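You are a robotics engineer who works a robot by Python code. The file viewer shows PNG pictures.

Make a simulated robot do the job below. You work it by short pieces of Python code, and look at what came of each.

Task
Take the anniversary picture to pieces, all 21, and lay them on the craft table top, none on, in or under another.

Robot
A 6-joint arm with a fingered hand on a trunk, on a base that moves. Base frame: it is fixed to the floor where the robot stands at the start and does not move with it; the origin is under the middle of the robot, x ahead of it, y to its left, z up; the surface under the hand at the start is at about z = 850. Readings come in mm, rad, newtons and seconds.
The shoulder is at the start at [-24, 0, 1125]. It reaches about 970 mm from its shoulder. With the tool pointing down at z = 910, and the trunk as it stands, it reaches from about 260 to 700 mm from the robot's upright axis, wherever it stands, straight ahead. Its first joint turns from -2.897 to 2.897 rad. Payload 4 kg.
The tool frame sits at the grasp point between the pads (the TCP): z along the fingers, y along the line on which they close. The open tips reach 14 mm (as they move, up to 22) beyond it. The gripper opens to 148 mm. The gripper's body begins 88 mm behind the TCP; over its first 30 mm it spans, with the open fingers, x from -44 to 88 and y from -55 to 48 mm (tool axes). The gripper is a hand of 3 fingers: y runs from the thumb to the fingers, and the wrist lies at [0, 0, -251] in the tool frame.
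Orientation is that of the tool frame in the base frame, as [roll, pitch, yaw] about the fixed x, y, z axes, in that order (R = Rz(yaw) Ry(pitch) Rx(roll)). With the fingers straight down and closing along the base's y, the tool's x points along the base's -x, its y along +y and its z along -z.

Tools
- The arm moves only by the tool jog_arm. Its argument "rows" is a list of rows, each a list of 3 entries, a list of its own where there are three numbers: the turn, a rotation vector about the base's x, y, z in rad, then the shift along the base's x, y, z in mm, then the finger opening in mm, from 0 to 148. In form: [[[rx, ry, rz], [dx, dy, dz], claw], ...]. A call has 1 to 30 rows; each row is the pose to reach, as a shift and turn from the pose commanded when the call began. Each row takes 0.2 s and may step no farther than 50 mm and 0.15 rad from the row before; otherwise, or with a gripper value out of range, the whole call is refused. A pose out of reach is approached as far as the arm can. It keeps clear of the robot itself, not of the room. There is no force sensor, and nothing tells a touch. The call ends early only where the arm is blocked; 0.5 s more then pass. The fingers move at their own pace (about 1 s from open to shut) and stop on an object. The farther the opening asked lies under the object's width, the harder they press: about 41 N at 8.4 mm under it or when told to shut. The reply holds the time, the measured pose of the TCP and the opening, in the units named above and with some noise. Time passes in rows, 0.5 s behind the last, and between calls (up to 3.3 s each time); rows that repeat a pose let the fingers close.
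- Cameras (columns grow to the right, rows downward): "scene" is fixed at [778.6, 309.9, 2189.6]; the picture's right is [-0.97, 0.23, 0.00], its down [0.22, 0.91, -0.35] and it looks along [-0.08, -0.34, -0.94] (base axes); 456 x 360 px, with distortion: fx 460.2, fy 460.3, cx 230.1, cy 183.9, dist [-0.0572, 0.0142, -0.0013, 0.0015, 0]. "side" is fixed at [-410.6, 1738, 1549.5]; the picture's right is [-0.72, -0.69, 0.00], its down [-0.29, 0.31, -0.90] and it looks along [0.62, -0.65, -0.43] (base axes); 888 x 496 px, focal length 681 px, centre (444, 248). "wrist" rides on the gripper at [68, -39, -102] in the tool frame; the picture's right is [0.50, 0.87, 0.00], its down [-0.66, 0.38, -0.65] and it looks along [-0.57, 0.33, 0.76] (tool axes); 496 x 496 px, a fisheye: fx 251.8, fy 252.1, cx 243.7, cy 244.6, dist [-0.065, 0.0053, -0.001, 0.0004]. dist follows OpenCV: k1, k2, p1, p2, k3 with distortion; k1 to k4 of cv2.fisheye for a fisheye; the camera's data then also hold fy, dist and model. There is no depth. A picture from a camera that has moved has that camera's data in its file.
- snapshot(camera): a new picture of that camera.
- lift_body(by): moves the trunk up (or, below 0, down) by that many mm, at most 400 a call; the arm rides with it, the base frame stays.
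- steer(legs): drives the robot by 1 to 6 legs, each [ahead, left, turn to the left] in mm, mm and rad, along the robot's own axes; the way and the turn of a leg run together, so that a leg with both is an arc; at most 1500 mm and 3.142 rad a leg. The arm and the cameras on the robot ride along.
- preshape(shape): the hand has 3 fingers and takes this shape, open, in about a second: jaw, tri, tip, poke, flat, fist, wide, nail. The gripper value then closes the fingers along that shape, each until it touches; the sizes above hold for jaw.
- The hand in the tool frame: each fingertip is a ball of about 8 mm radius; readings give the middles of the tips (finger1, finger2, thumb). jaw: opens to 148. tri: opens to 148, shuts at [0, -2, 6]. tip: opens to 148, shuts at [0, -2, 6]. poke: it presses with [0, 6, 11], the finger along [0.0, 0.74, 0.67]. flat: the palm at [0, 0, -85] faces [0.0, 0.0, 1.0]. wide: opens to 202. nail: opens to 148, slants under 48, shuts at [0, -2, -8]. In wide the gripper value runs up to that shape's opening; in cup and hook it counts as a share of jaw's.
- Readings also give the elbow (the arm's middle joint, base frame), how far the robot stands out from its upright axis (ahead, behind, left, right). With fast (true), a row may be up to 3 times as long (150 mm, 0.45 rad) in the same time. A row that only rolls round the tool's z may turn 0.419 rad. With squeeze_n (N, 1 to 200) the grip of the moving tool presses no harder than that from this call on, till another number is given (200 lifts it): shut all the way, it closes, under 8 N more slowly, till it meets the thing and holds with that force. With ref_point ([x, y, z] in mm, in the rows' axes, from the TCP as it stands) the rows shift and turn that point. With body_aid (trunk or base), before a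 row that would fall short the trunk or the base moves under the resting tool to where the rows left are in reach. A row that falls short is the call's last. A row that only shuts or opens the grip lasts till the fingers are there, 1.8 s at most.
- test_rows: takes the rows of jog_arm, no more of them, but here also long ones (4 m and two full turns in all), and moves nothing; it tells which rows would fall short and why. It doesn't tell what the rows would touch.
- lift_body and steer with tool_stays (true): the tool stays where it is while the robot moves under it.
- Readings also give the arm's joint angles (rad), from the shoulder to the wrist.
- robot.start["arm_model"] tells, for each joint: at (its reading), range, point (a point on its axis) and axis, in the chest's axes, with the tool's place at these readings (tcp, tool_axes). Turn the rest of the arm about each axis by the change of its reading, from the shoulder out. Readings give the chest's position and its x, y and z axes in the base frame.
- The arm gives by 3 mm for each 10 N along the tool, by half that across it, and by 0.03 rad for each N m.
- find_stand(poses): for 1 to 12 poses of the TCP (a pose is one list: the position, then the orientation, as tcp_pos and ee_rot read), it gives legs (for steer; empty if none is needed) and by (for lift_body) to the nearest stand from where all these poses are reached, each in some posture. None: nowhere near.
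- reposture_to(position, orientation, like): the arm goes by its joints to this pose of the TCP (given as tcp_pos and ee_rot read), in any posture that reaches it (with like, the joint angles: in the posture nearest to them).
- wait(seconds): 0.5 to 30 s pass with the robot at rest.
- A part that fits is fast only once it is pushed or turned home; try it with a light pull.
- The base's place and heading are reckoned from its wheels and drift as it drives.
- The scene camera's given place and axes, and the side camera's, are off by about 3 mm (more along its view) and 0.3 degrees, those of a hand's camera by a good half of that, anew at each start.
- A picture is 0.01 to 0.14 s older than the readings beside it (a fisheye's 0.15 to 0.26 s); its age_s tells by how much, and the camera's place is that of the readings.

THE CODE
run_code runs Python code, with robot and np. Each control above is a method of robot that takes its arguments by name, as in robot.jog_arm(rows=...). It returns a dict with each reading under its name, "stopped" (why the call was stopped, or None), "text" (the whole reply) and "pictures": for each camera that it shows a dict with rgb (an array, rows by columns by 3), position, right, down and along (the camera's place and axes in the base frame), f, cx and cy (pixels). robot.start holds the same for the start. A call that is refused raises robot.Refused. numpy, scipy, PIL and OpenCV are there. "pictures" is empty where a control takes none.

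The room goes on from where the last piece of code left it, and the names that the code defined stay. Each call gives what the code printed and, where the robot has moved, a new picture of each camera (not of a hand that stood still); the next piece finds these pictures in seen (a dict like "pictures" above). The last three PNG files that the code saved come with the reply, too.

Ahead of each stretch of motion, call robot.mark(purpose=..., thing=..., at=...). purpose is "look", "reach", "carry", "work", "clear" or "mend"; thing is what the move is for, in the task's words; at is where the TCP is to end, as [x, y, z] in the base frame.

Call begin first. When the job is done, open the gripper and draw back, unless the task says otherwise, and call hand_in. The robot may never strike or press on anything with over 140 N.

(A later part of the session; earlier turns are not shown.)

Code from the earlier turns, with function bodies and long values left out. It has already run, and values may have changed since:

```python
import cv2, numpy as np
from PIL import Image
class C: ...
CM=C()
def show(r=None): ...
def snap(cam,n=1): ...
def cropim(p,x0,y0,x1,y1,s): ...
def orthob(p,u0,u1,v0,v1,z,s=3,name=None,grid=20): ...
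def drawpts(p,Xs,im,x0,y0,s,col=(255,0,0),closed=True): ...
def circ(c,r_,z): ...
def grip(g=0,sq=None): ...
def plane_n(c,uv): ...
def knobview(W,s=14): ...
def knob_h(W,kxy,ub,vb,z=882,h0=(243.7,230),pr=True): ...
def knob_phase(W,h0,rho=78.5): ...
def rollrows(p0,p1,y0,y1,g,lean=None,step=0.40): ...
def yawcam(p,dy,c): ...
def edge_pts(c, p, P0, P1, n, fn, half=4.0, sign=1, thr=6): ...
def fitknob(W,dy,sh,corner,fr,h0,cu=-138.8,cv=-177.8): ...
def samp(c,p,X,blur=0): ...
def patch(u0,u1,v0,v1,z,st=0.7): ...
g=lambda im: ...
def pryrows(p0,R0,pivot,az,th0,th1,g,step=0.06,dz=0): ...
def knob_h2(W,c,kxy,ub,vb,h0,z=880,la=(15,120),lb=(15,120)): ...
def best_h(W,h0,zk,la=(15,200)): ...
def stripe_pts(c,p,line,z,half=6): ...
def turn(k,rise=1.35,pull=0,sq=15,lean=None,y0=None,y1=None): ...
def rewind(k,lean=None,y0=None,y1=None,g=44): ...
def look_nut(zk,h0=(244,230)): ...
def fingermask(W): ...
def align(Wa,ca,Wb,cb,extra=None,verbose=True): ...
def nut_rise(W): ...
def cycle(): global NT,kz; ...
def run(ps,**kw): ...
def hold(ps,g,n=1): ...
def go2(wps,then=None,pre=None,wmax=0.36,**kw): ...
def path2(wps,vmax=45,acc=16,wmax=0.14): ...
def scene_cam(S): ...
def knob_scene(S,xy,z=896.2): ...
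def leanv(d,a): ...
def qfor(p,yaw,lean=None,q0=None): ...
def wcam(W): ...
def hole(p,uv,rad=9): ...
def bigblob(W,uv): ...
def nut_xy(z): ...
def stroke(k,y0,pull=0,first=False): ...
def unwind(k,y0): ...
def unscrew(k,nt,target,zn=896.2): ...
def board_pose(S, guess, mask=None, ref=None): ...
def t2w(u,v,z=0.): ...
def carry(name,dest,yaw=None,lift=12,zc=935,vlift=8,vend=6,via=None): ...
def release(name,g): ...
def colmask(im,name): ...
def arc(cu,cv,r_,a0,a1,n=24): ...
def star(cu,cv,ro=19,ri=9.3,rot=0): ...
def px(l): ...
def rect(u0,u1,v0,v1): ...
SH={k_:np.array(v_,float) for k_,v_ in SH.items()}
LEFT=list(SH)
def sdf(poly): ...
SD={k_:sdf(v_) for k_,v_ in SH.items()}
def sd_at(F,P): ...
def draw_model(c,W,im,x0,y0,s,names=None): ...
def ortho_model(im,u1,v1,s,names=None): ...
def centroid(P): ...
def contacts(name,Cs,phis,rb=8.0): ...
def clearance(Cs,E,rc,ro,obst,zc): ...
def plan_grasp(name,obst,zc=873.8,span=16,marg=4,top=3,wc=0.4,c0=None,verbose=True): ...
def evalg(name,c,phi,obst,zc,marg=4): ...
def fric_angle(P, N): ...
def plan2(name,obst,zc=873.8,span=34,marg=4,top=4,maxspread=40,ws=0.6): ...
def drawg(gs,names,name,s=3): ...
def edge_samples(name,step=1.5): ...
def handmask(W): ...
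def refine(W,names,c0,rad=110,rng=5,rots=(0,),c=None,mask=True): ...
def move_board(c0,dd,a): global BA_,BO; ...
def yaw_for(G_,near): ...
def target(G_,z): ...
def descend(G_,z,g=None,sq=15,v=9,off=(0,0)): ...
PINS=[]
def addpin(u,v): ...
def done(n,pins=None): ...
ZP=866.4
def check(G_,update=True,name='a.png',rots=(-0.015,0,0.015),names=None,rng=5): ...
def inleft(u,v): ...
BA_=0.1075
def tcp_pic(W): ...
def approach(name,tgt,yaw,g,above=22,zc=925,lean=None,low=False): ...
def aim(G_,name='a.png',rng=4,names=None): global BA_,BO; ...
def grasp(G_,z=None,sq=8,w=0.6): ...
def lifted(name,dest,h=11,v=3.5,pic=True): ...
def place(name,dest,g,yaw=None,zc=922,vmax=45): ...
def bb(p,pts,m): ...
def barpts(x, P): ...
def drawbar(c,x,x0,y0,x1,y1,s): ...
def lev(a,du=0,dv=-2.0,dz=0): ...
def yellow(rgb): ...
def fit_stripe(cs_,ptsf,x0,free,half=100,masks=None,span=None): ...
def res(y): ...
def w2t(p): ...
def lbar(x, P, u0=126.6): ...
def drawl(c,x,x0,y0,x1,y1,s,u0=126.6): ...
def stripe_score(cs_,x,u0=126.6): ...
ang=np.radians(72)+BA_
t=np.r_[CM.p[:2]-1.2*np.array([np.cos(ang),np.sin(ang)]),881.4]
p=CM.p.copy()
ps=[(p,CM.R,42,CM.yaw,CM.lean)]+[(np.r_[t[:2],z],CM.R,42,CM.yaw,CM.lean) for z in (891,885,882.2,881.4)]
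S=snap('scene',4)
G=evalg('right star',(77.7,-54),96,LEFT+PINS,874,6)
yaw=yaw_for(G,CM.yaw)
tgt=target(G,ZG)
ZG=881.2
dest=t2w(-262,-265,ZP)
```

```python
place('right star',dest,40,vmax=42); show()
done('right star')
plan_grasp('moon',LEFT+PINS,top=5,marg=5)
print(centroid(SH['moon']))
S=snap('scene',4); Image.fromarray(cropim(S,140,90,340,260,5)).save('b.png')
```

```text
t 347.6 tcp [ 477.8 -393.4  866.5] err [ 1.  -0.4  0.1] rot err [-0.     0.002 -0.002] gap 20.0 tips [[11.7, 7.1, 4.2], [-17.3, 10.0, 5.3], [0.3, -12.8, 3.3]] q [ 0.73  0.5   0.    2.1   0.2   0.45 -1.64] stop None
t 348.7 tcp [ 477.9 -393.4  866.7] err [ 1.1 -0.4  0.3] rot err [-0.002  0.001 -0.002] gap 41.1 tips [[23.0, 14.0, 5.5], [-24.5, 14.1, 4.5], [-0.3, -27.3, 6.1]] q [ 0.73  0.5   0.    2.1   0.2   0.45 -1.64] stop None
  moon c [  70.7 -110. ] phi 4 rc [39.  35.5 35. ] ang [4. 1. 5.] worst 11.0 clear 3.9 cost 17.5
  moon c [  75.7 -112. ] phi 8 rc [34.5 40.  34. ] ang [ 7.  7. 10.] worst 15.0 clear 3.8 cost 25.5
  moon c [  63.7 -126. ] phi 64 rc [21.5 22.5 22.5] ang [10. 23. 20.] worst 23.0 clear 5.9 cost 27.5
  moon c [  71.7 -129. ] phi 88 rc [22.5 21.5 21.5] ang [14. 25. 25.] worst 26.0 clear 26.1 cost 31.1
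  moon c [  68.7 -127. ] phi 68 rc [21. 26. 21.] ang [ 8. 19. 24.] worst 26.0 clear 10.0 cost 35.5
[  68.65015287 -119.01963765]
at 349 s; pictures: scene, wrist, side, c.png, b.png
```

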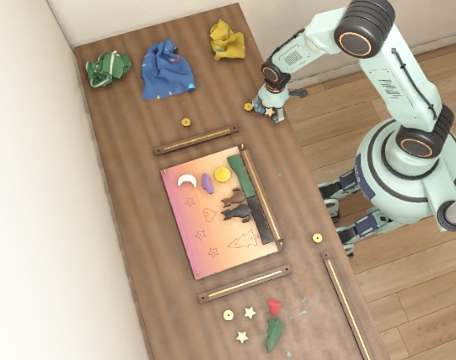

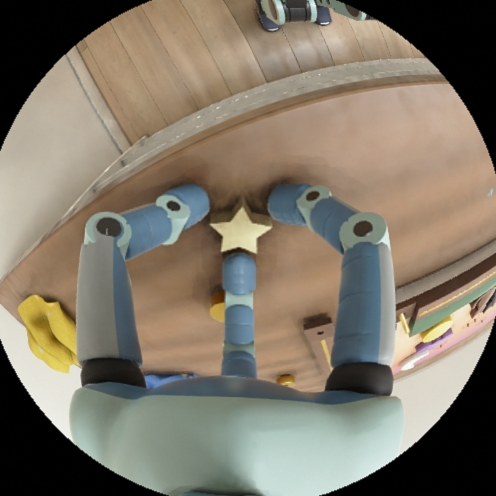

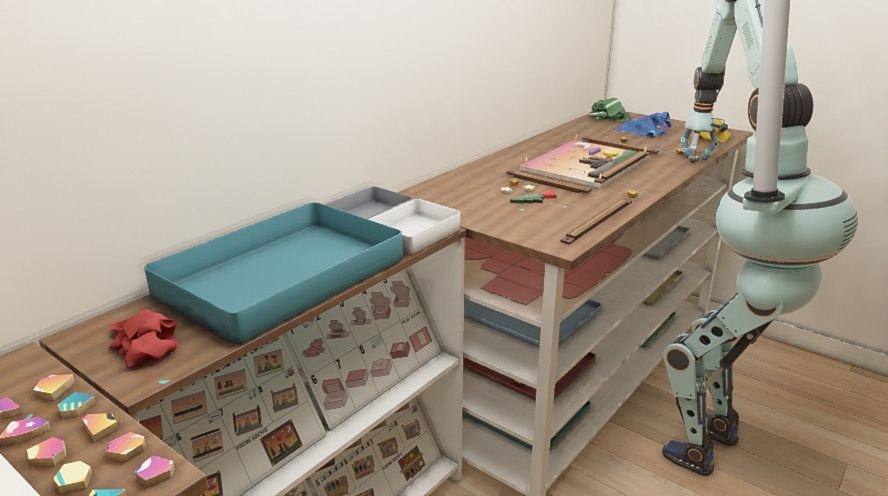

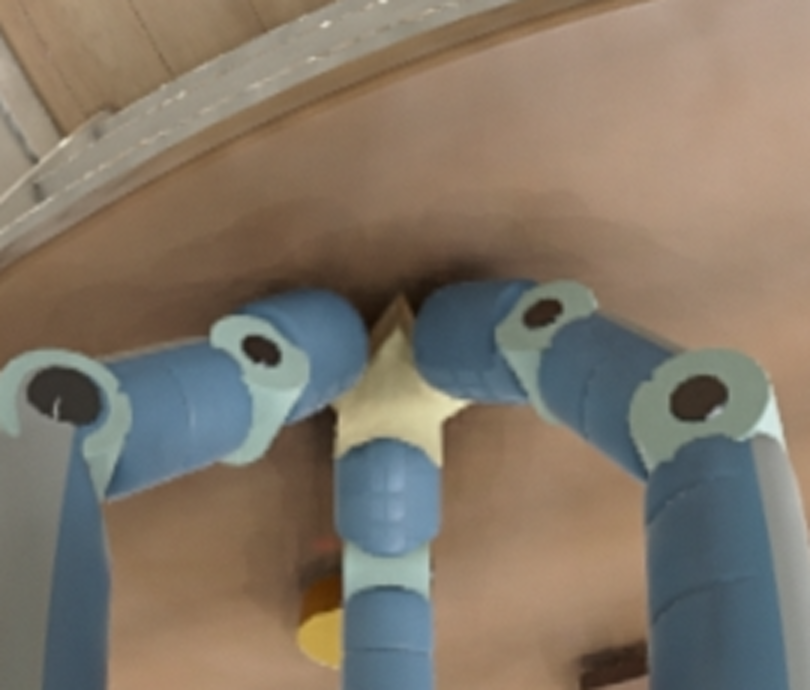

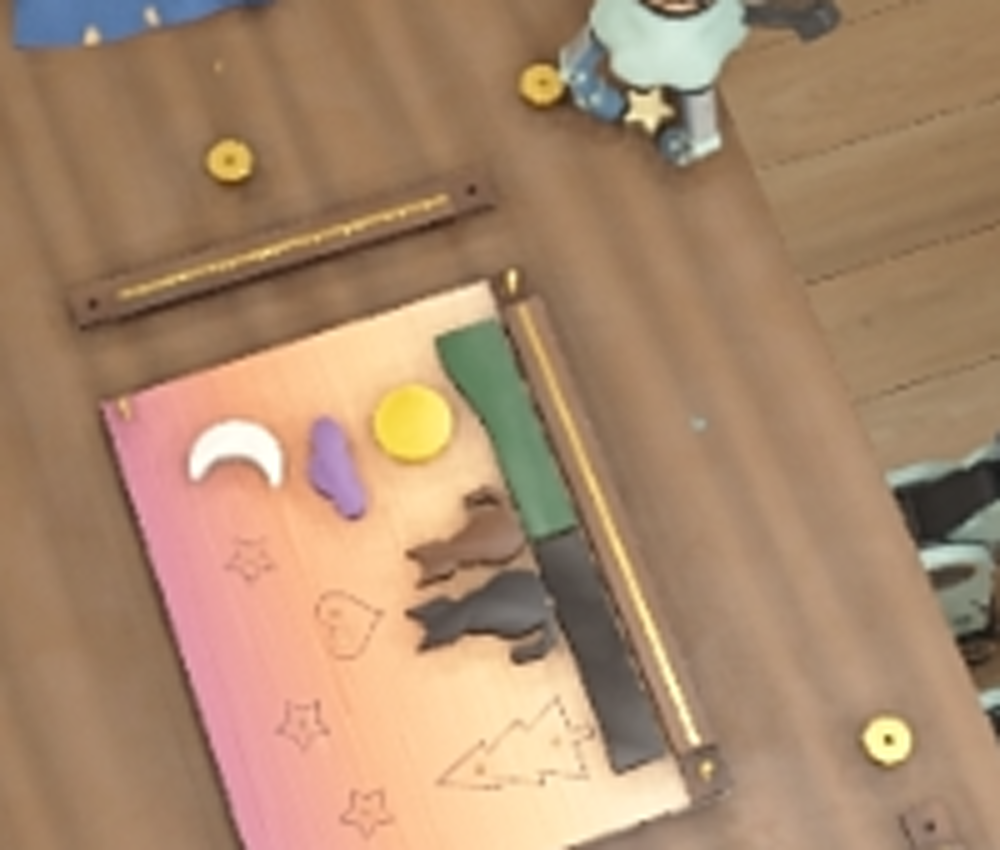

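```python
G=evalg('moon',(70.2,-128.6),84,LEFT+PINS,874,6)
yaw=yaw_for(G,CM.yaw); tgt=target(G,ZG); print(yaw,tgt)
approach('moon',tgt,yaw,2*G['ro']-16,above=23,zc=930); show()
aim(G,rng=5)
```

```text
moon (70.2, -128.6) 84 rc [22. 22. 22.] ang [10. 31. 25.] clear [31.4 22.6 62. ]
-1.0444173063162574 [ 795.29265492 -223.82567492  881.8       ]
t 351.8 tcp [ 795.1 -225.   904.6] err [-0.2 -1.2 -0.2] rot err [-0.001 -0.001  0.002] gap 41.3 tips [[24.0, 13.2, 5.2], [-24.3, 13.8, 5.0], [-0.1, -28.2, 5.8]] q [ 0.18  0.84  0.    1.16  0.03  1.01 -0.72] stop None
board shift [ 0. -1.] 0.022 score 1.54 245
cmd by hand camera [ 795.9 -225.4] by scene camera [ 795.3 -223.8] now [ 795.3 -223.8  904.8] tcp in picture [ 795.1 -224.2  905.2]
at 352 s; pictures: scene, wrist, side, a.png
```

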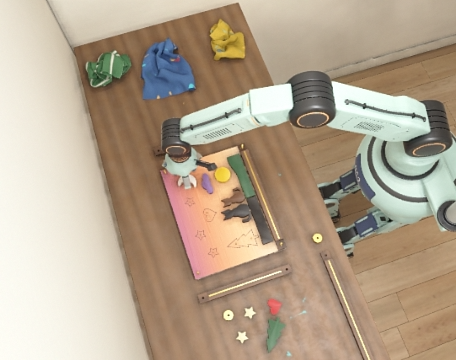

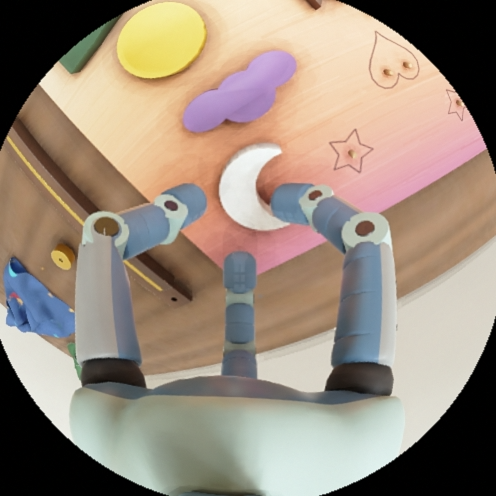

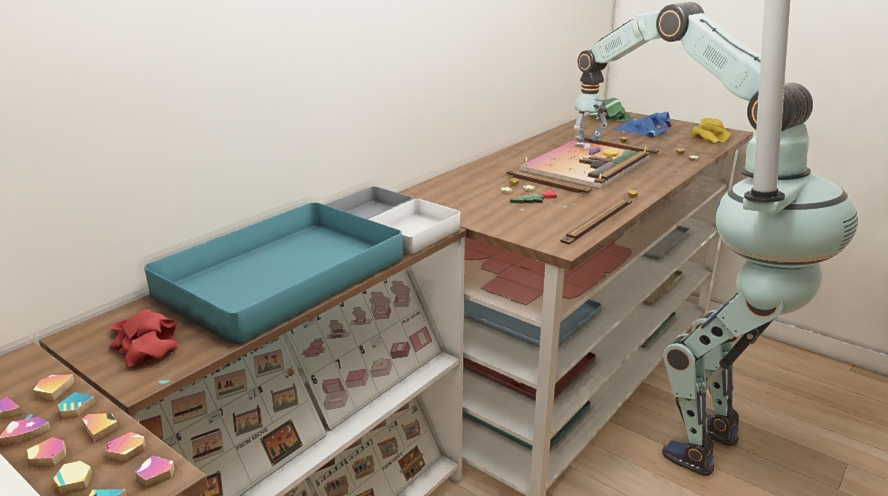

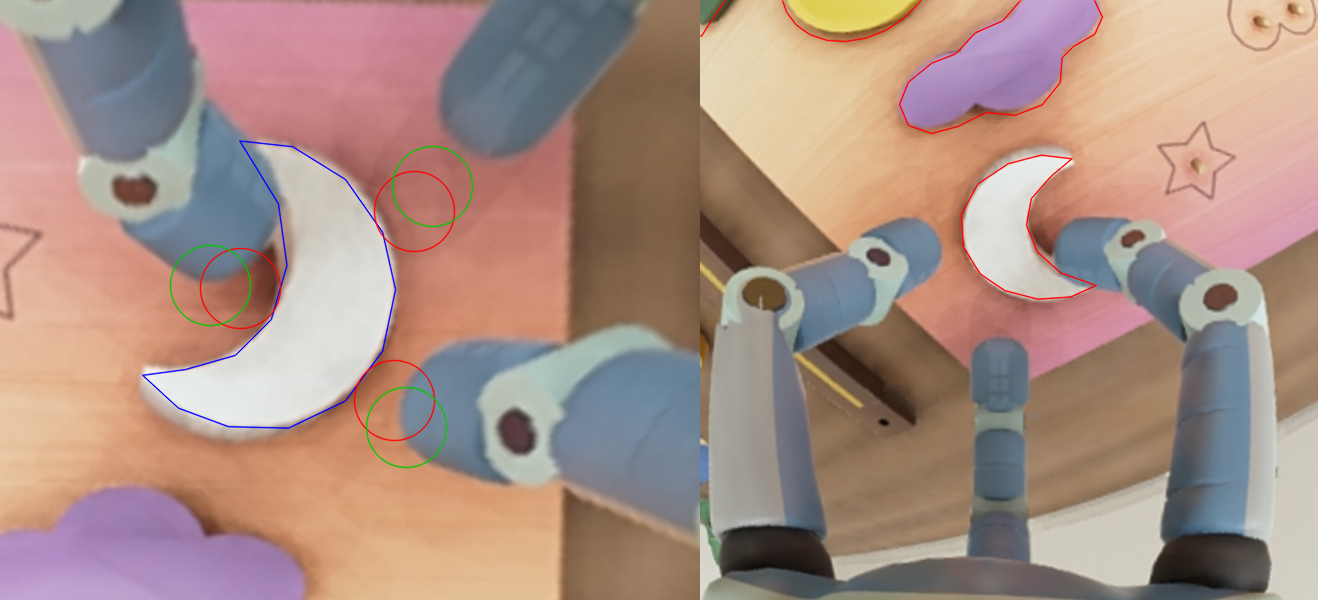

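```python
grasp(G,w=0.55,sq=7); show()
dest=t2w(-58,-338,ZP)
lifted('moon',dest,v=2.5)
```

```text
t 353.4 tcp [ 795.6 -225.2  881.8] err [-0.1 -0.5 -0. ] rot err [-0.001 -0.001  0.002] gap 29.7 tips [[19.2, 10.6, 5.4], [-20.2, 10.8, 5.3], [-0.1, -20.5, 6.2]] q [ 0.18  0.87  0.    1.16  0.03  0.98 -0.72] stop None
t 355.1 tcp [ 796.1 -225.6  892.5] err [ 0.4 -0.9 -0.3] rot err [ 0.    -0.003  0.002] gap 24.6 tips [[17.1, 11.3, 6.2], [-14.8, 8.7, 3.5], [-0.6, -17.5, 4.9]] q [ 0.18  0.86  0.    1.16  0.03  0.99 -0.72] stop None
at 355 s; pictures: scene, wrist, side, b.png
```

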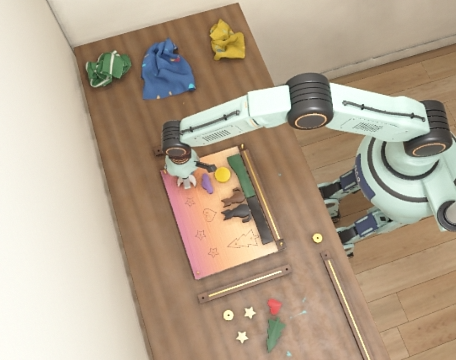

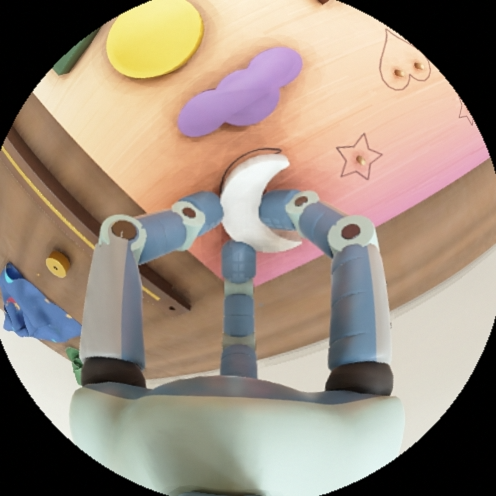

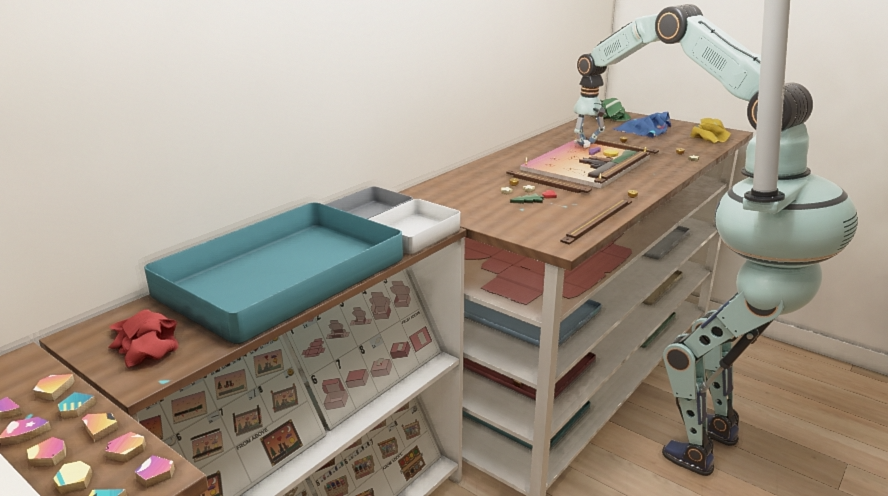

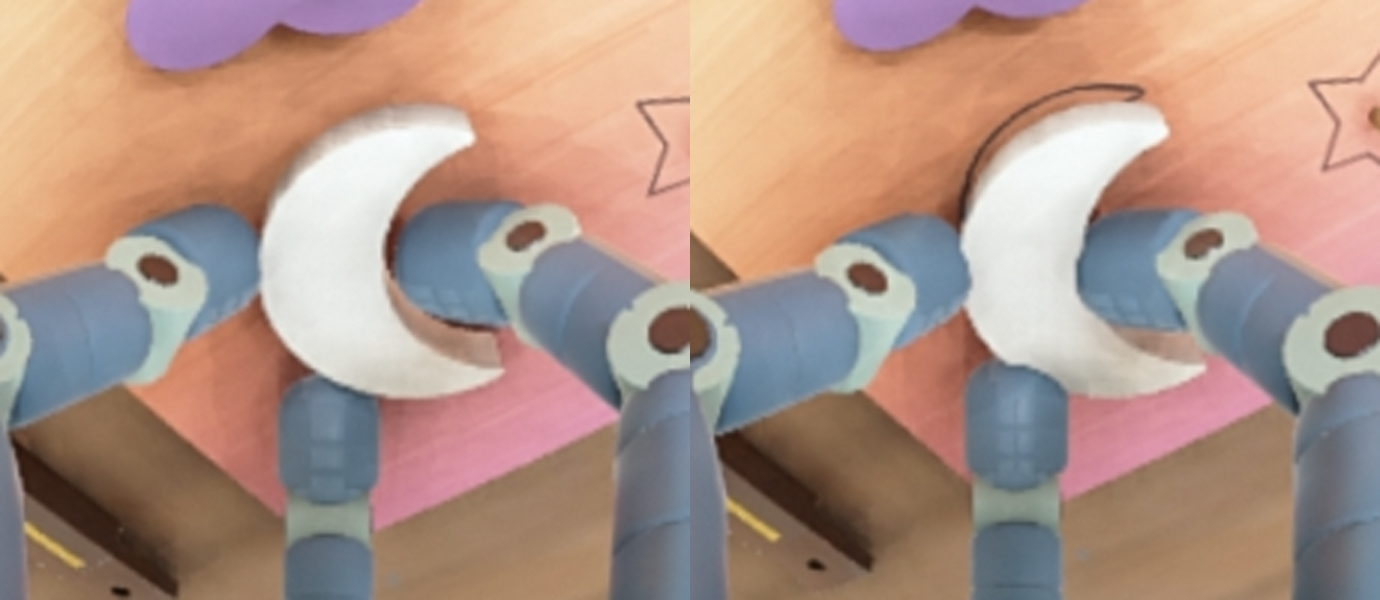

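```python
place('moon',dest,42,zc=920,vmax=40); show()
done('moon',pins=[(80,-124),(56,-118)])
Gs=plan_grasp('cloud',LEFT+PINS,top=5,marg=4.5)
print(centroid(SH['cloud']))
S=snap('scene',4); Image.fromarray(cropim(S,140,70,340,240,5)).save('b.png')
```

```text
t 357.8 tcp [ 686.9 -449.6  866.7] err [ 0.7 -0.8  0.3] rot err [ 0.    -0.003  0.002] gap 23.4 tips [[17.1, 11.3, 6.2], [-14.7, 9.0, 5.0], [-0.6, -17.5, 4.9]] q [ 0.58  0.86  0.    1.27  0.09  0.89 -1.16] stop None
t 358.8 tcp [ 686.6 -449.9  865.2] err [ 0.4 -1.1 -1.2] rot err [ 0.    -0.003  0.002] gap 41.2 tips [[24.9, 14.9, 5.4], [-24.4, 13.9, 6.1], [-0.8, -29.2, 5.3]] q [ 0.58  0.87  0.    1.27  0.09  0.89 -1.16] stop None
  cloud c [ 16.  -99.3] phi 16 rc [26.5 25.5 27.5] ang [30. 34.  7.] worst 34.0 clear 2.7 cost 42.8
  cloud c [ 14.  -85.3] phi 0 rc [28.5 33.5 33.5] ang [ 4. 34. 35.] worst 46.0 clear 4.6 cost 48.9
  cloud c [ 19.  -95.3] phi 24 rc [26.  26.  32.5] ang [25. 26. 11.] worst 33.0 clear 1.8 cost 49.0
  cloud c [  12.  -101.3] phi 4 rc [25.5 25.  23. ] ang [49. 46. 23.] worst 49.0 clear 5.5 cost 59.5
  cloud c [ 13.  -90.3] phi 4 rc [29. 30. 31.] ang [18. 56. 34.] worst 56.0 clear 8.7 cost 61.6
[ 17.0069949  -85.34559838]
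at 359 s; pictures: scene, wrist, side, c.png, b.png
```

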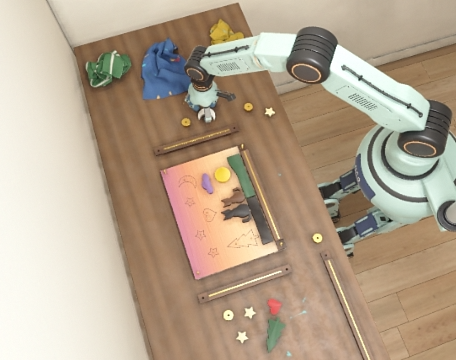

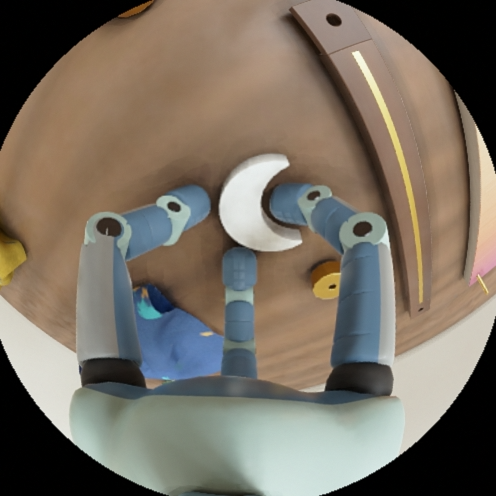

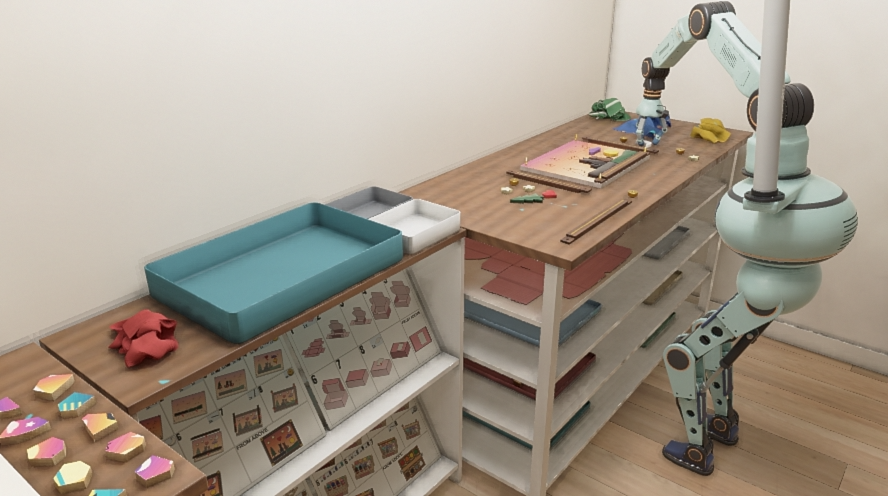

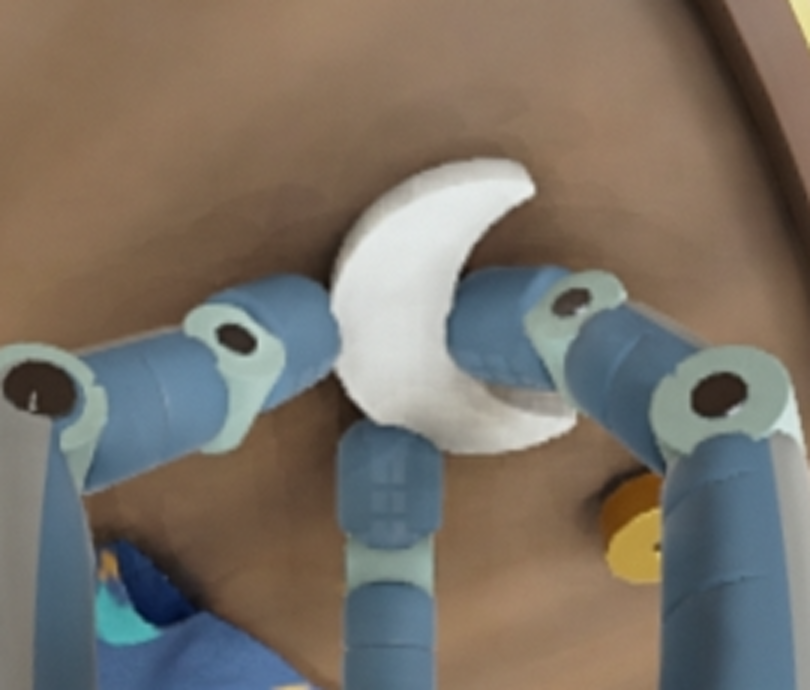

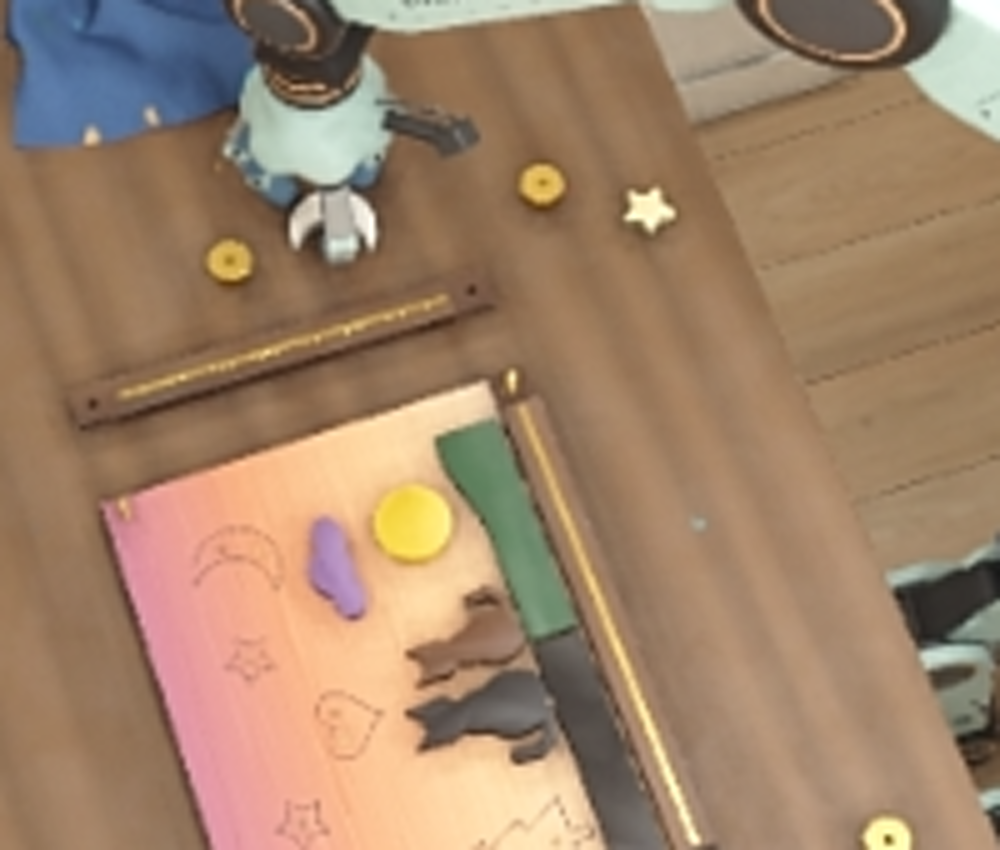

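```python
cW=wcam(G['W'])
im=orthob(cW,-70,60,-150,-30,875.8,7,grid=10); ortho_model(im,60,-30,7,['cloud','sun','moon'])
for Gq,col in zip(Gs[:2],[(255,0,0),(0,160,0)]):
    for j in range(3):
        e=np.array([np.cos(Gq['phi']+j*2*np.pi/3),np.sin(Gq['phi']+j*2*np.pi/3)]); q=Gq['c']+e*Gq['rc'][j]
        cv2.circle(im,(int((-30-q[1])*7),int((60-q[0])*7)),56,col,1,cv2.LINE_AA)
Image.fromarray(im).save('a.png'); print(np.round(SH['cloud'],1))
```

```text
[[  15.1  -51.4]
 [  21.4  -52.9]
 [  24.9  -58. ]
 [  24.9  -65.7]
 [  26.   -70.6]
 [  32.3  -75.7]
 [  35.1  -84.3]
 [  33.1  -92.9]
 [  27.1  -99.1]
 [  25.4 -108.6]
 [  22.  -116.3]
 [  15.1 -120. ]
 [   8.  -117.4]
 [   4.3 -110.6]
 [   4.3 -101.4]
 [   6.6  -94.3]
 [   4.9  -85.7]
 [   6.6  -77.1]
 [   4.   -68.6]
 [   4.   -60. ]
 [   8.   -53.7]]
at 359 s; pictures: a.png
```

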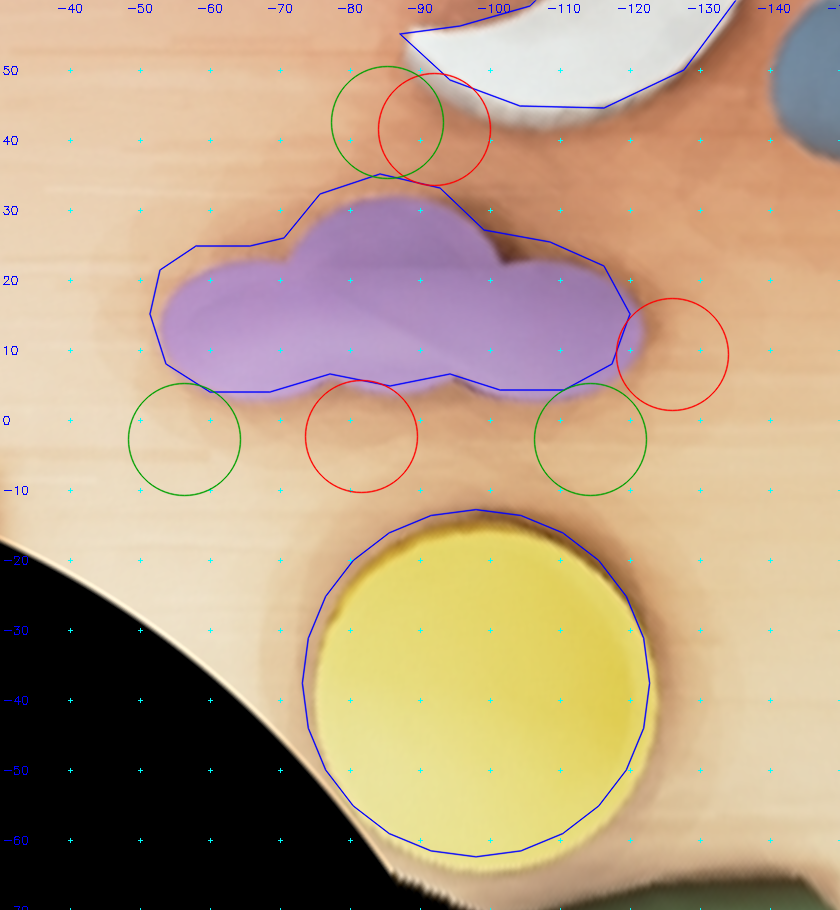

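```python
G=evalg('cloud',(14.5,-85.6),0,LEFT+PINS,874,4.5)
yaw=yaw_for(G,CM.yaw); tgt=target(G,ZG); print(yaw,tgt)
approach('cloud',tgt,yaw,2*G['ro']-16,above=23,zc=925); show()
aim(G,rng=5)
```

```text
cloud (14.5, -85.6) 0 rc [28.  34.5 33.5] ang [ 5. 32. 34.] clear [21.4 18.5  5.1]
-0.41609877559829883 [ 735.30058464 -187.05011912  881.8       ]
t 361.4 tcp [ 736.5 -187.2  906. ] err [ 1.2 -0.1  1.2] rot err [ 0.004 -0.003  0.001] gap 60.4 tips [[32.7, 18.7, 6.2], [-33.6, 18.7, 6.0], [0.6, -38.9, 6.1]] q [ 0.14  0.67  0.    1.49  0.03  0.84 -1.31] stop None
board shift [-0.5  -0.25] 0 score 1.3 418
cmd by hand camera [ 734.5 -188.9] by scene camera [ 735.3 -187.1] now [ 735.3 -187.1  904.8] tcp in picture [ 736.1 -186.5  905.2]
at 361 s; pictures: scene, wrist, side, a.png
```

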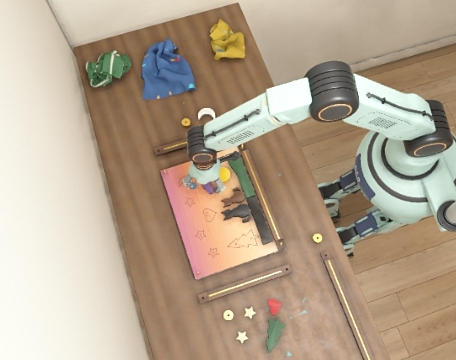

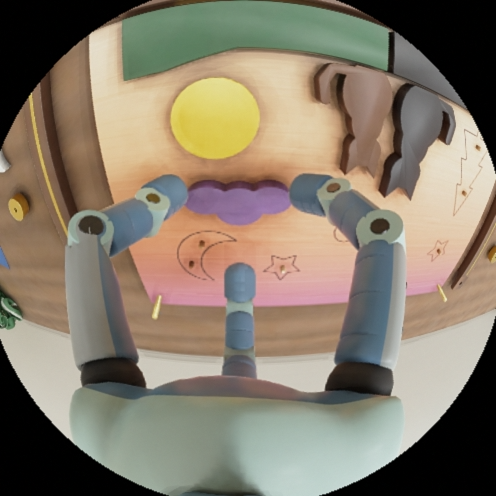

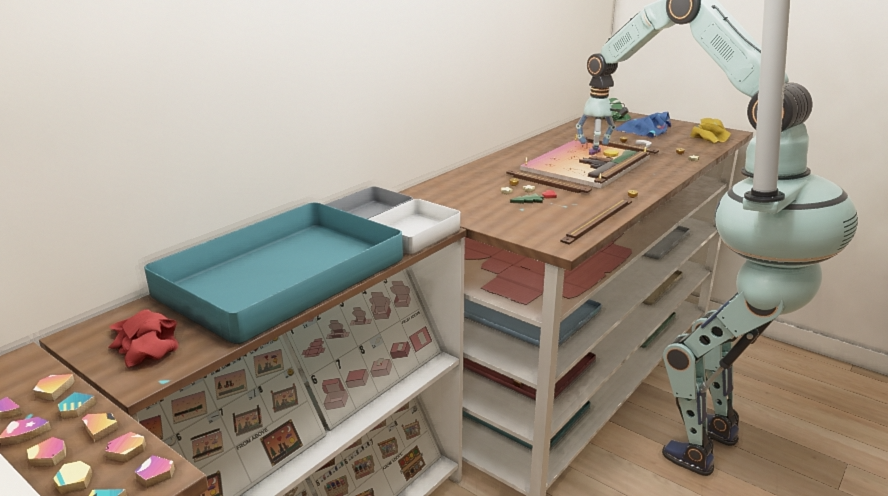

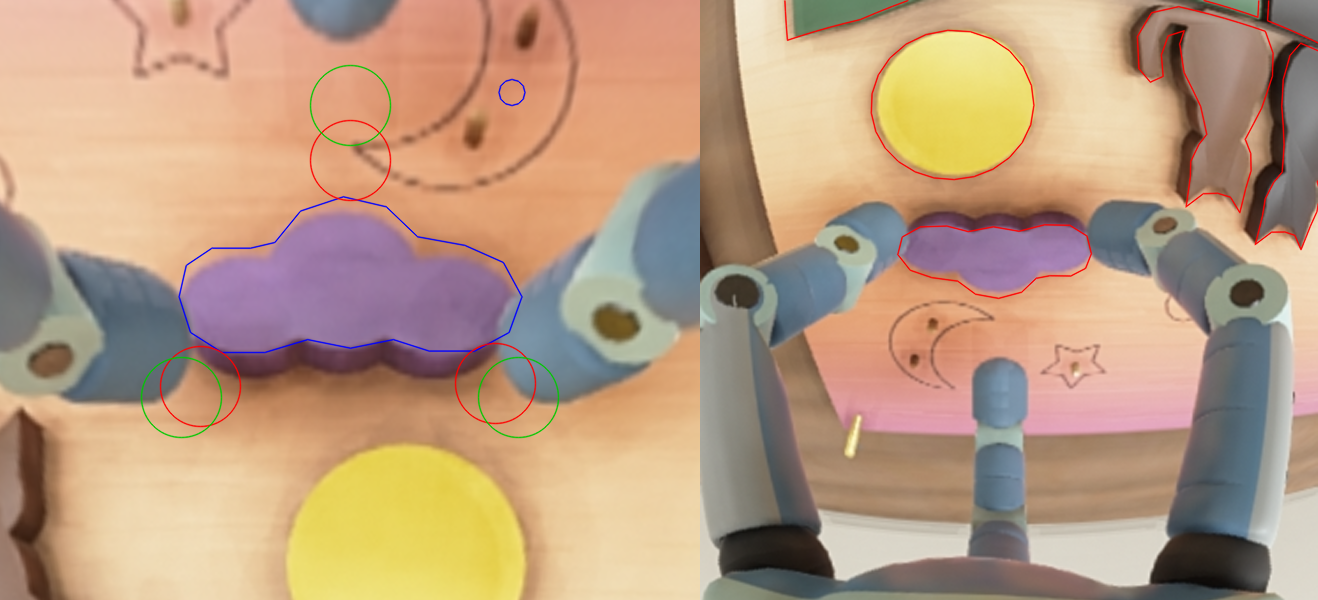

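```python
G['rel']=G['rel']+[-0.5,0]
grasp(G,w=0.55,sq=7); show()
dest=t2w(-135,-345,ZP)
lifted('cloud',dest,v=2.5)
```

```text
t 363.0 tcp [ 733.5 -189.2  883.1] err [-1.1 -1.1  1.3] rot err [ 0.003 -0.    -0.   ] gap 44.5 tips [[27.3, 15.4, 5.5], [-26.7, 16.0, 6.3], [-0.7, -31.2, 7.5]] q [ 0.14  0.71  0.    1.5   0.03  0.8  -1.31] stop None
t 364.5 tcp [ 734.5 -188.8  891.3] err [-0.1 -0.7 -1.5] rot err [ 0.005 -0.001  0.001] gap 39.7 tips [[23.7, 10.5, 5.2], [-18.1, 10.0, 5.1], [-0.5, -25.6, 4.0]] q [ 0.14  0.7   0.    1.5   0.03  0.82 -1.31] stop None
at 364 s; pictures: scene, wrist, side, b.png
```

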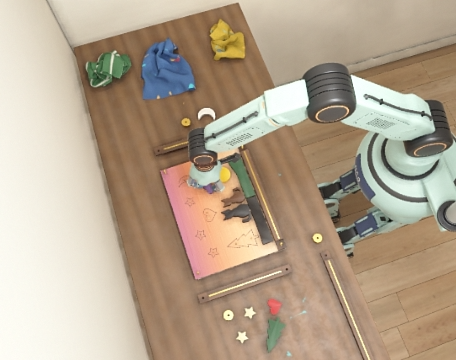

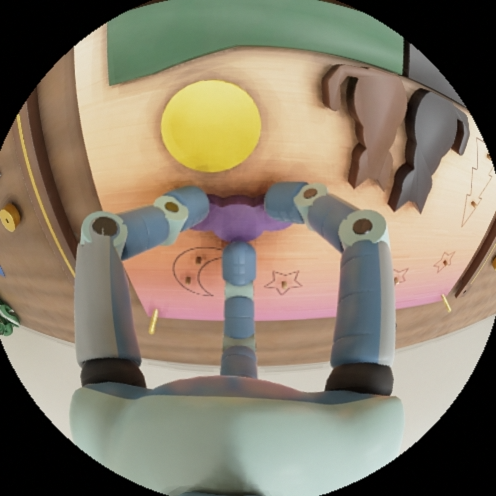

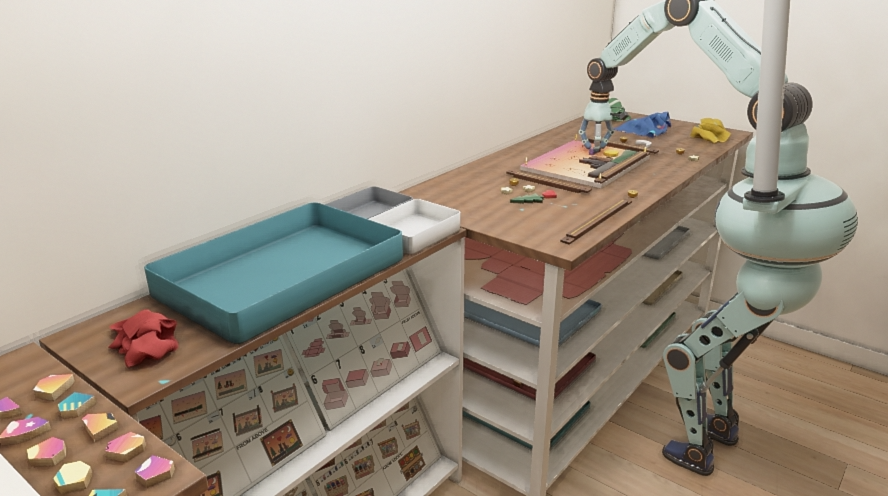

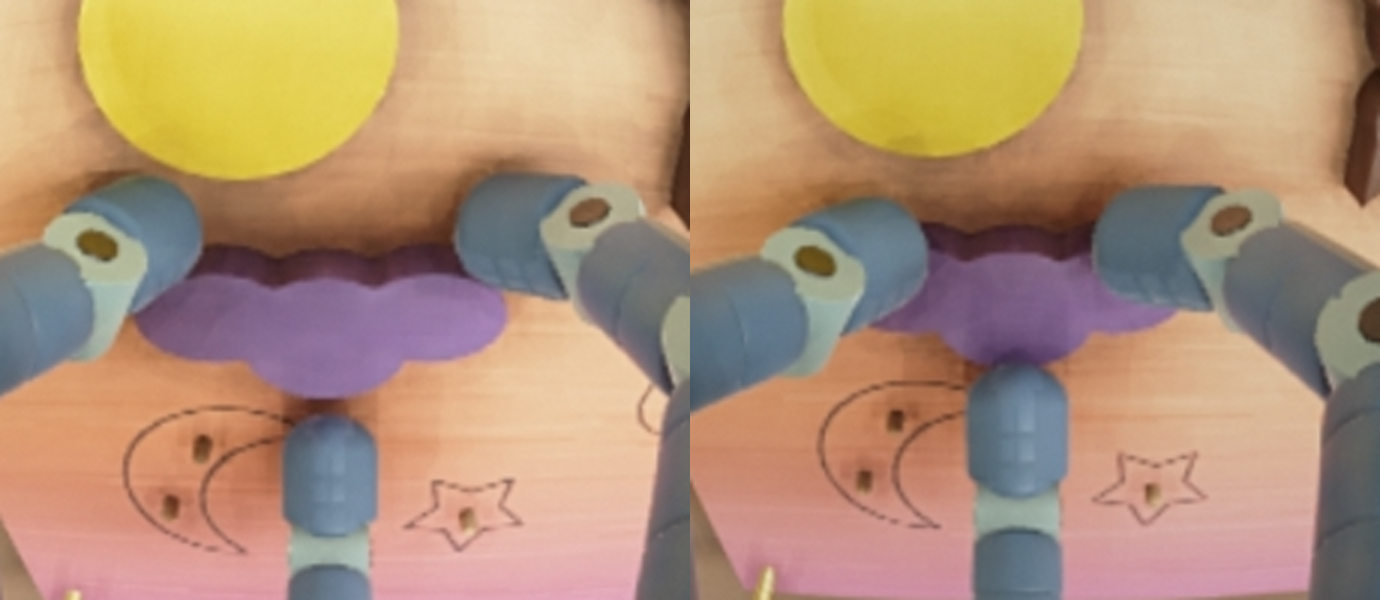

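```python
m=np.zeros((600,1000),np.uint8)
for (cu,cv_,a,b) in [(18.2,-85.6,14,15.5),(13.6,-85.8+18.8,9.5,14.4),(13.6,-85.8-18.8,9.5,14.4)]:
    cv2.ellipse(m,(int((cv_+135)*10),int((cu+10)*10)),(int(b*10),int(a*10)),0,0,360,255,-1)
c_=cv2.findContours(m,cv2.RETR_EXTERNAL,cv2.CHAIN_APPROX_NONE)[0][0]; c_=cv2.approxPolyDP(c_,2.5,True)[:,0]
old=SH['cloud']; new=np.c_[c_[:,1]/10-10,c_[:,0]/10-135]
area=lambda P:np.sum(P[:,0]*np.roll(P[:,1],-1)-P[:,1]*np.roll(P[:,0],-1))
if area(new)*area(old)<0: new=new[::-1]
SH['cloud']=new; SD['cloud']=sdf(new)
# the moon's real pins
for n,q in zip(PINS[-2:],[(53,-110.5),(73,-121)]): SH[n]=np.array(arc(*q,2.6,0,330,12)); SD[n]=sdf(SH[n])
def plan3(name,obst,span=20,marg=4,top=6,maxspread=3,wc=0.3,zc=874,c0=None,mincl=1.5):
    c=centroid(SH[name]) if c0 is None else np.array(c0,float); g_=np.arange(-span,span+.1,1.0)
    U,V,PH=np.meshgrid(c[0]+g_,c[1]+g_,np.radians(np.arange(0,120,3)),indexing='ij')
    Cs=np.c_[U.ravel(),V.ravel()]; ph=PH.ravel(); rc,ang,ok,E,Gd=contacts(name,Cs,ph)
    spread=rc.max(1)-rc.min(1); ok&=spread<=maxspread
    idx=np.where(ok)[0]; Cs,ph,rc,ang,E,spread=Cs[idx],ph[idx],rc[idx],ang[idx],E[idx],spread[idx]
    ro=rc.max(1)+marg; near=[o for o in obst if o!=name and sd_at(SD[o],c[None])[0]<110]
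    cl=clearance(Cs,E,rc,ro,near,zc).min(1); wa=ang.max(1); ws=spread.copy()
    for dd in [(1.5,0),(-1.5,0),(0,1.5),(0,-1.5)]:
        r2,a2,o2,_,_=contacts(name,Cs+dd,ph); wa=np.maximum(wa,np.where(o2,a2.max(1),90)); ws=np.maximum(ws,r2.max(1)-r2.min(1))
    cost=0.4*wa+0.4*ang.max(1)+1.0*spread+2*ws+wc*np.linalg.norm(Cs-c,axis=1)+8*np.maximum(mincl+1-cl,0)
    out=[]
    for i in np.argsort(cost):
        if any(np.linalg.norm(Cs[i]-o['c'])<5 and abs((np.degrees(ph[i]-o['phi'])+60)%120-60)<12 for o in out): continue
        out.append(dict(name=name,c=Cs[i],phi=ph[i],rc=rc[i],ro=ro[i],cl=cl[i],ang=ang[i],cost=cost[i]))
        print(' ',name,'c',Cs[i].round(1),'phi',round(np.degrees(ph[i])),'rc',rc[i],'ang',ang[i].round(),'worst',wa[i].round(),ws[i],'clear',cl[i].round(1),'cost',cost[i].round(1))
        if len(out)>=top: break
    return out
Gs=plan3('cloud',LEFT+PINS,span=22)
def drawplans(Gs,u0,u1,v0,v1,s=6,bg=None):
    im=np.full((int((u1-u0)*s),int((v1-v0)*s),3),255,np.uint8) if bg is None else orthob(bg,u0,u1,v0,v1,875.8,s,grid=0)
    ortho_model(im,u1,v1,s,LEFT+PINS)
    for Gq,col in zip(Gs,[(255,0,0),(0,160,0),(255,140,0),(160,0,160),(0,160,160),(0,0,0)]):
        for j in range(3):
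            e=np.array([np.cos(Gq['phi']+j*2*np.pi/3),np.sin(Gq['phi']+j*2*np.pi/3)]); q=Gq['c']+e*Gq['rc'][j]
            cv2.circle(im,(int((v1-q[1])*s),int((u1-q[0])*s)),8*s,col,1,cv2.LINE_AA)
        cv2.drawMarker(im,(int((v1-Gq['c'][1])*s),int((u1-Gq['c'][0])*s)),col,cv2.MARKER_CROSS,9,1)
    return im
Image.fromarray(drawplans(Gs[:4],-70,70,-150,-20,bg=wcam(G['W']))).save('a.png')
```

```text
cloud c [ 13.8 -99.8] phi 12 rc [25.  25.5 26. ] ang [36. 38. 12.] worst 41.0 3.5 clear 3.3 cost 43.8
  cloud c [ 11.8 -85.8] phi 0 rc [28.5 29.5 29.5] ang [ 2. 46. 43.] worst 48.0 4.5 clear 2.9 cost 49.0
  cloud c [ 11.8 -90.8] phi 3 rc [28.  28.5 28.5] ang [14. 57. 36.] worst 59.0 5.0 clear 7.0 cost 58.9
  cloud c [ 17.8 -99.8] phi 24 rc [24. 26. 27.] ang [38. 36. 13.] worst 38.0 5.5 clear -1.0 cost 76.7
  cloud c [ 11.8 -80.8] phi 117 rc [28.5 28.5 28. ] ang [36. 57.  9.] worst 65.0 5.0 clear -1.2 cost 90.9
  cloud c [  13.8 -104.8] phi 15 rc [23.  24.5 21.5] ang [45. 51.  8.] worst 58.0 5.0 clear -1.2 cost 91.8
at 364 s; pictures: a.png
```

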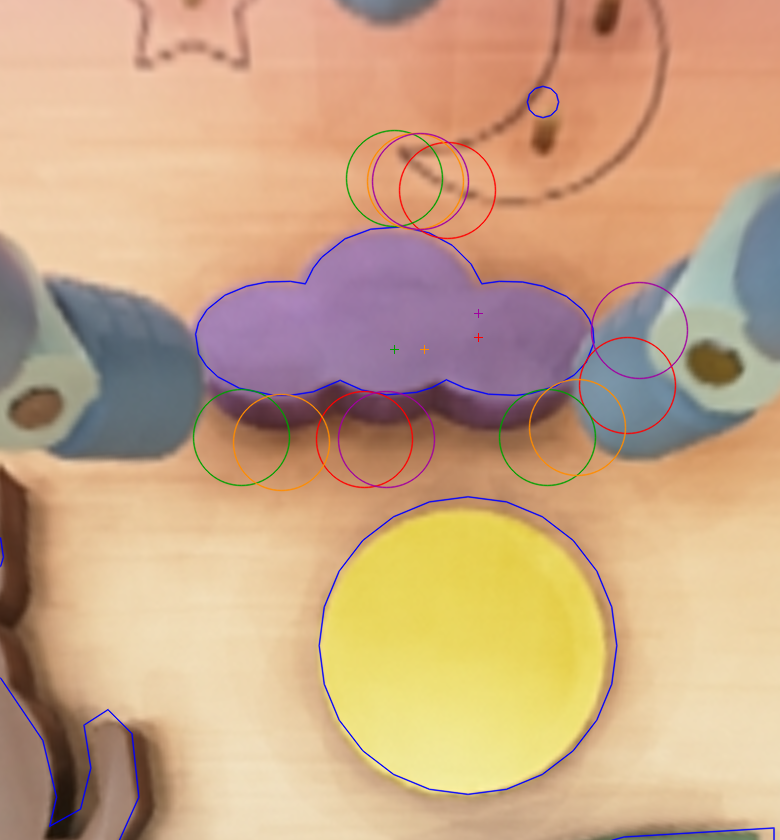

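```python
t=np.array([731.7,-189.3,881.0])
robot.mark(purpose='mend',thing='cloud',at=[float(a) for a in t])
p=CM.p.copy()
ps=[(p,CM.R,50,CM.yaw,CM.lean)]+[(np.r_[t[:2]+f*(p[:2]-t[:2]),z],CM.R,50,CM.yaw,CM.lean) for f,z in ((0.3,891),(0,885),(0,882),(0,881.0))]
r=run(hold(ps,0,4),squeeze_n=7); show()
W=snap('wrist',2); Image.fromarray(cropim(W,130,120,360,320,4)).save('a.png')
```

```text
t 367.4 tcp [ 731.  -190.4  880.4] err [-0.7 -1.1 -0.6] rot err [ 0.003 -0.004 -0.   ] gap 39.4 tips [[20.5, 9.1, 4.1], [-23.1, 13.9, 4.9], [-0.2, -26.1, 5.0]] q [ 0.14  0.7   0.    1.52  0.03  0.79 -1.31] stop None
at 367 s; pictures: scene, wrist, side, a.png
```

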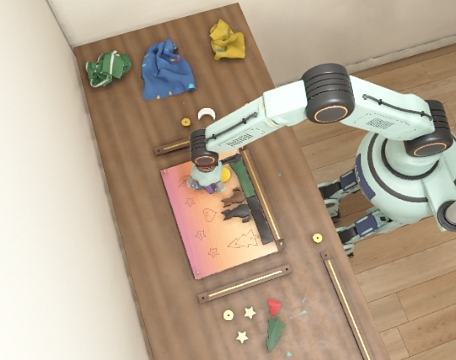

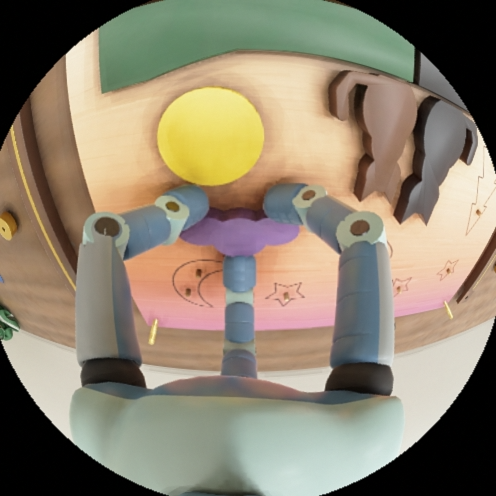

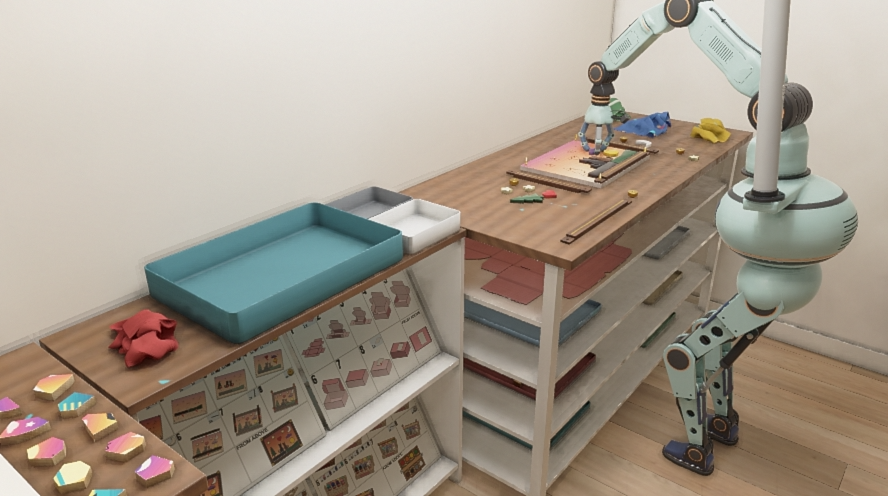

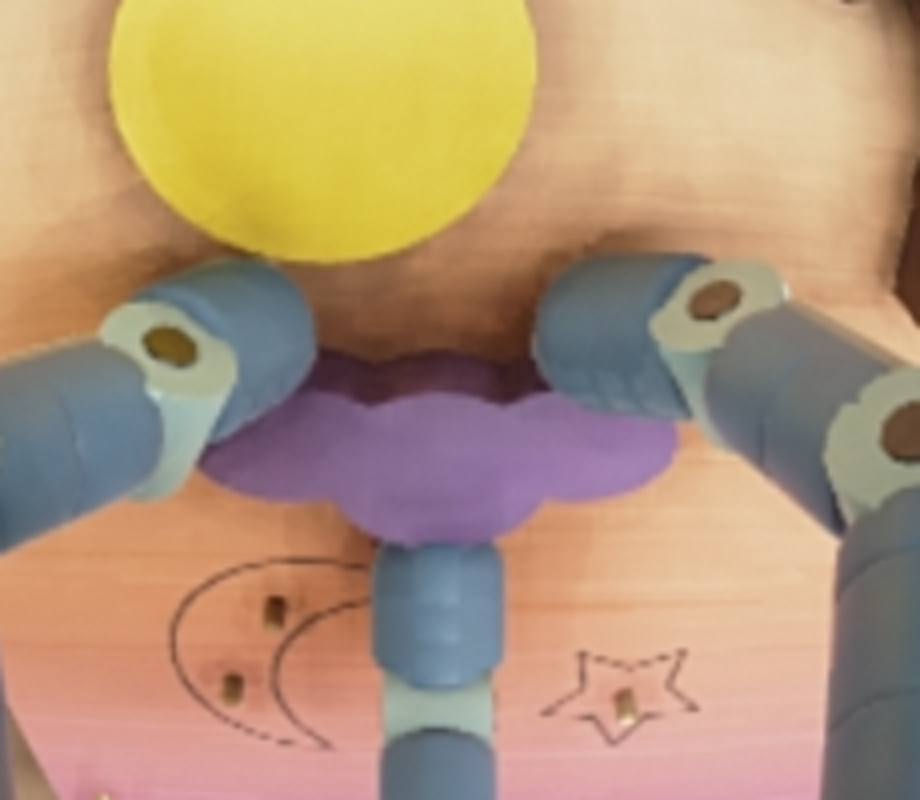

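```python
lifted('cloud',dest,h=12,v=2.5)
```

```text
t 368.8 tcp [ 733.9 -188.6  891.8] err [ 2.2  0.7 -1.2] rot err [ 0.004 -0.003  0.001] gap 36.8 tips [[19.2, 8.6, 4.2], [-23.3, 13.0, 5.7], [-0.2, -21.8, 3.6]] q [ 0.14  0.69  0.    1.51  0.03  0.81 -1.31] stop None
at 369 s; pictures: scene, wrist, side, b.png
```

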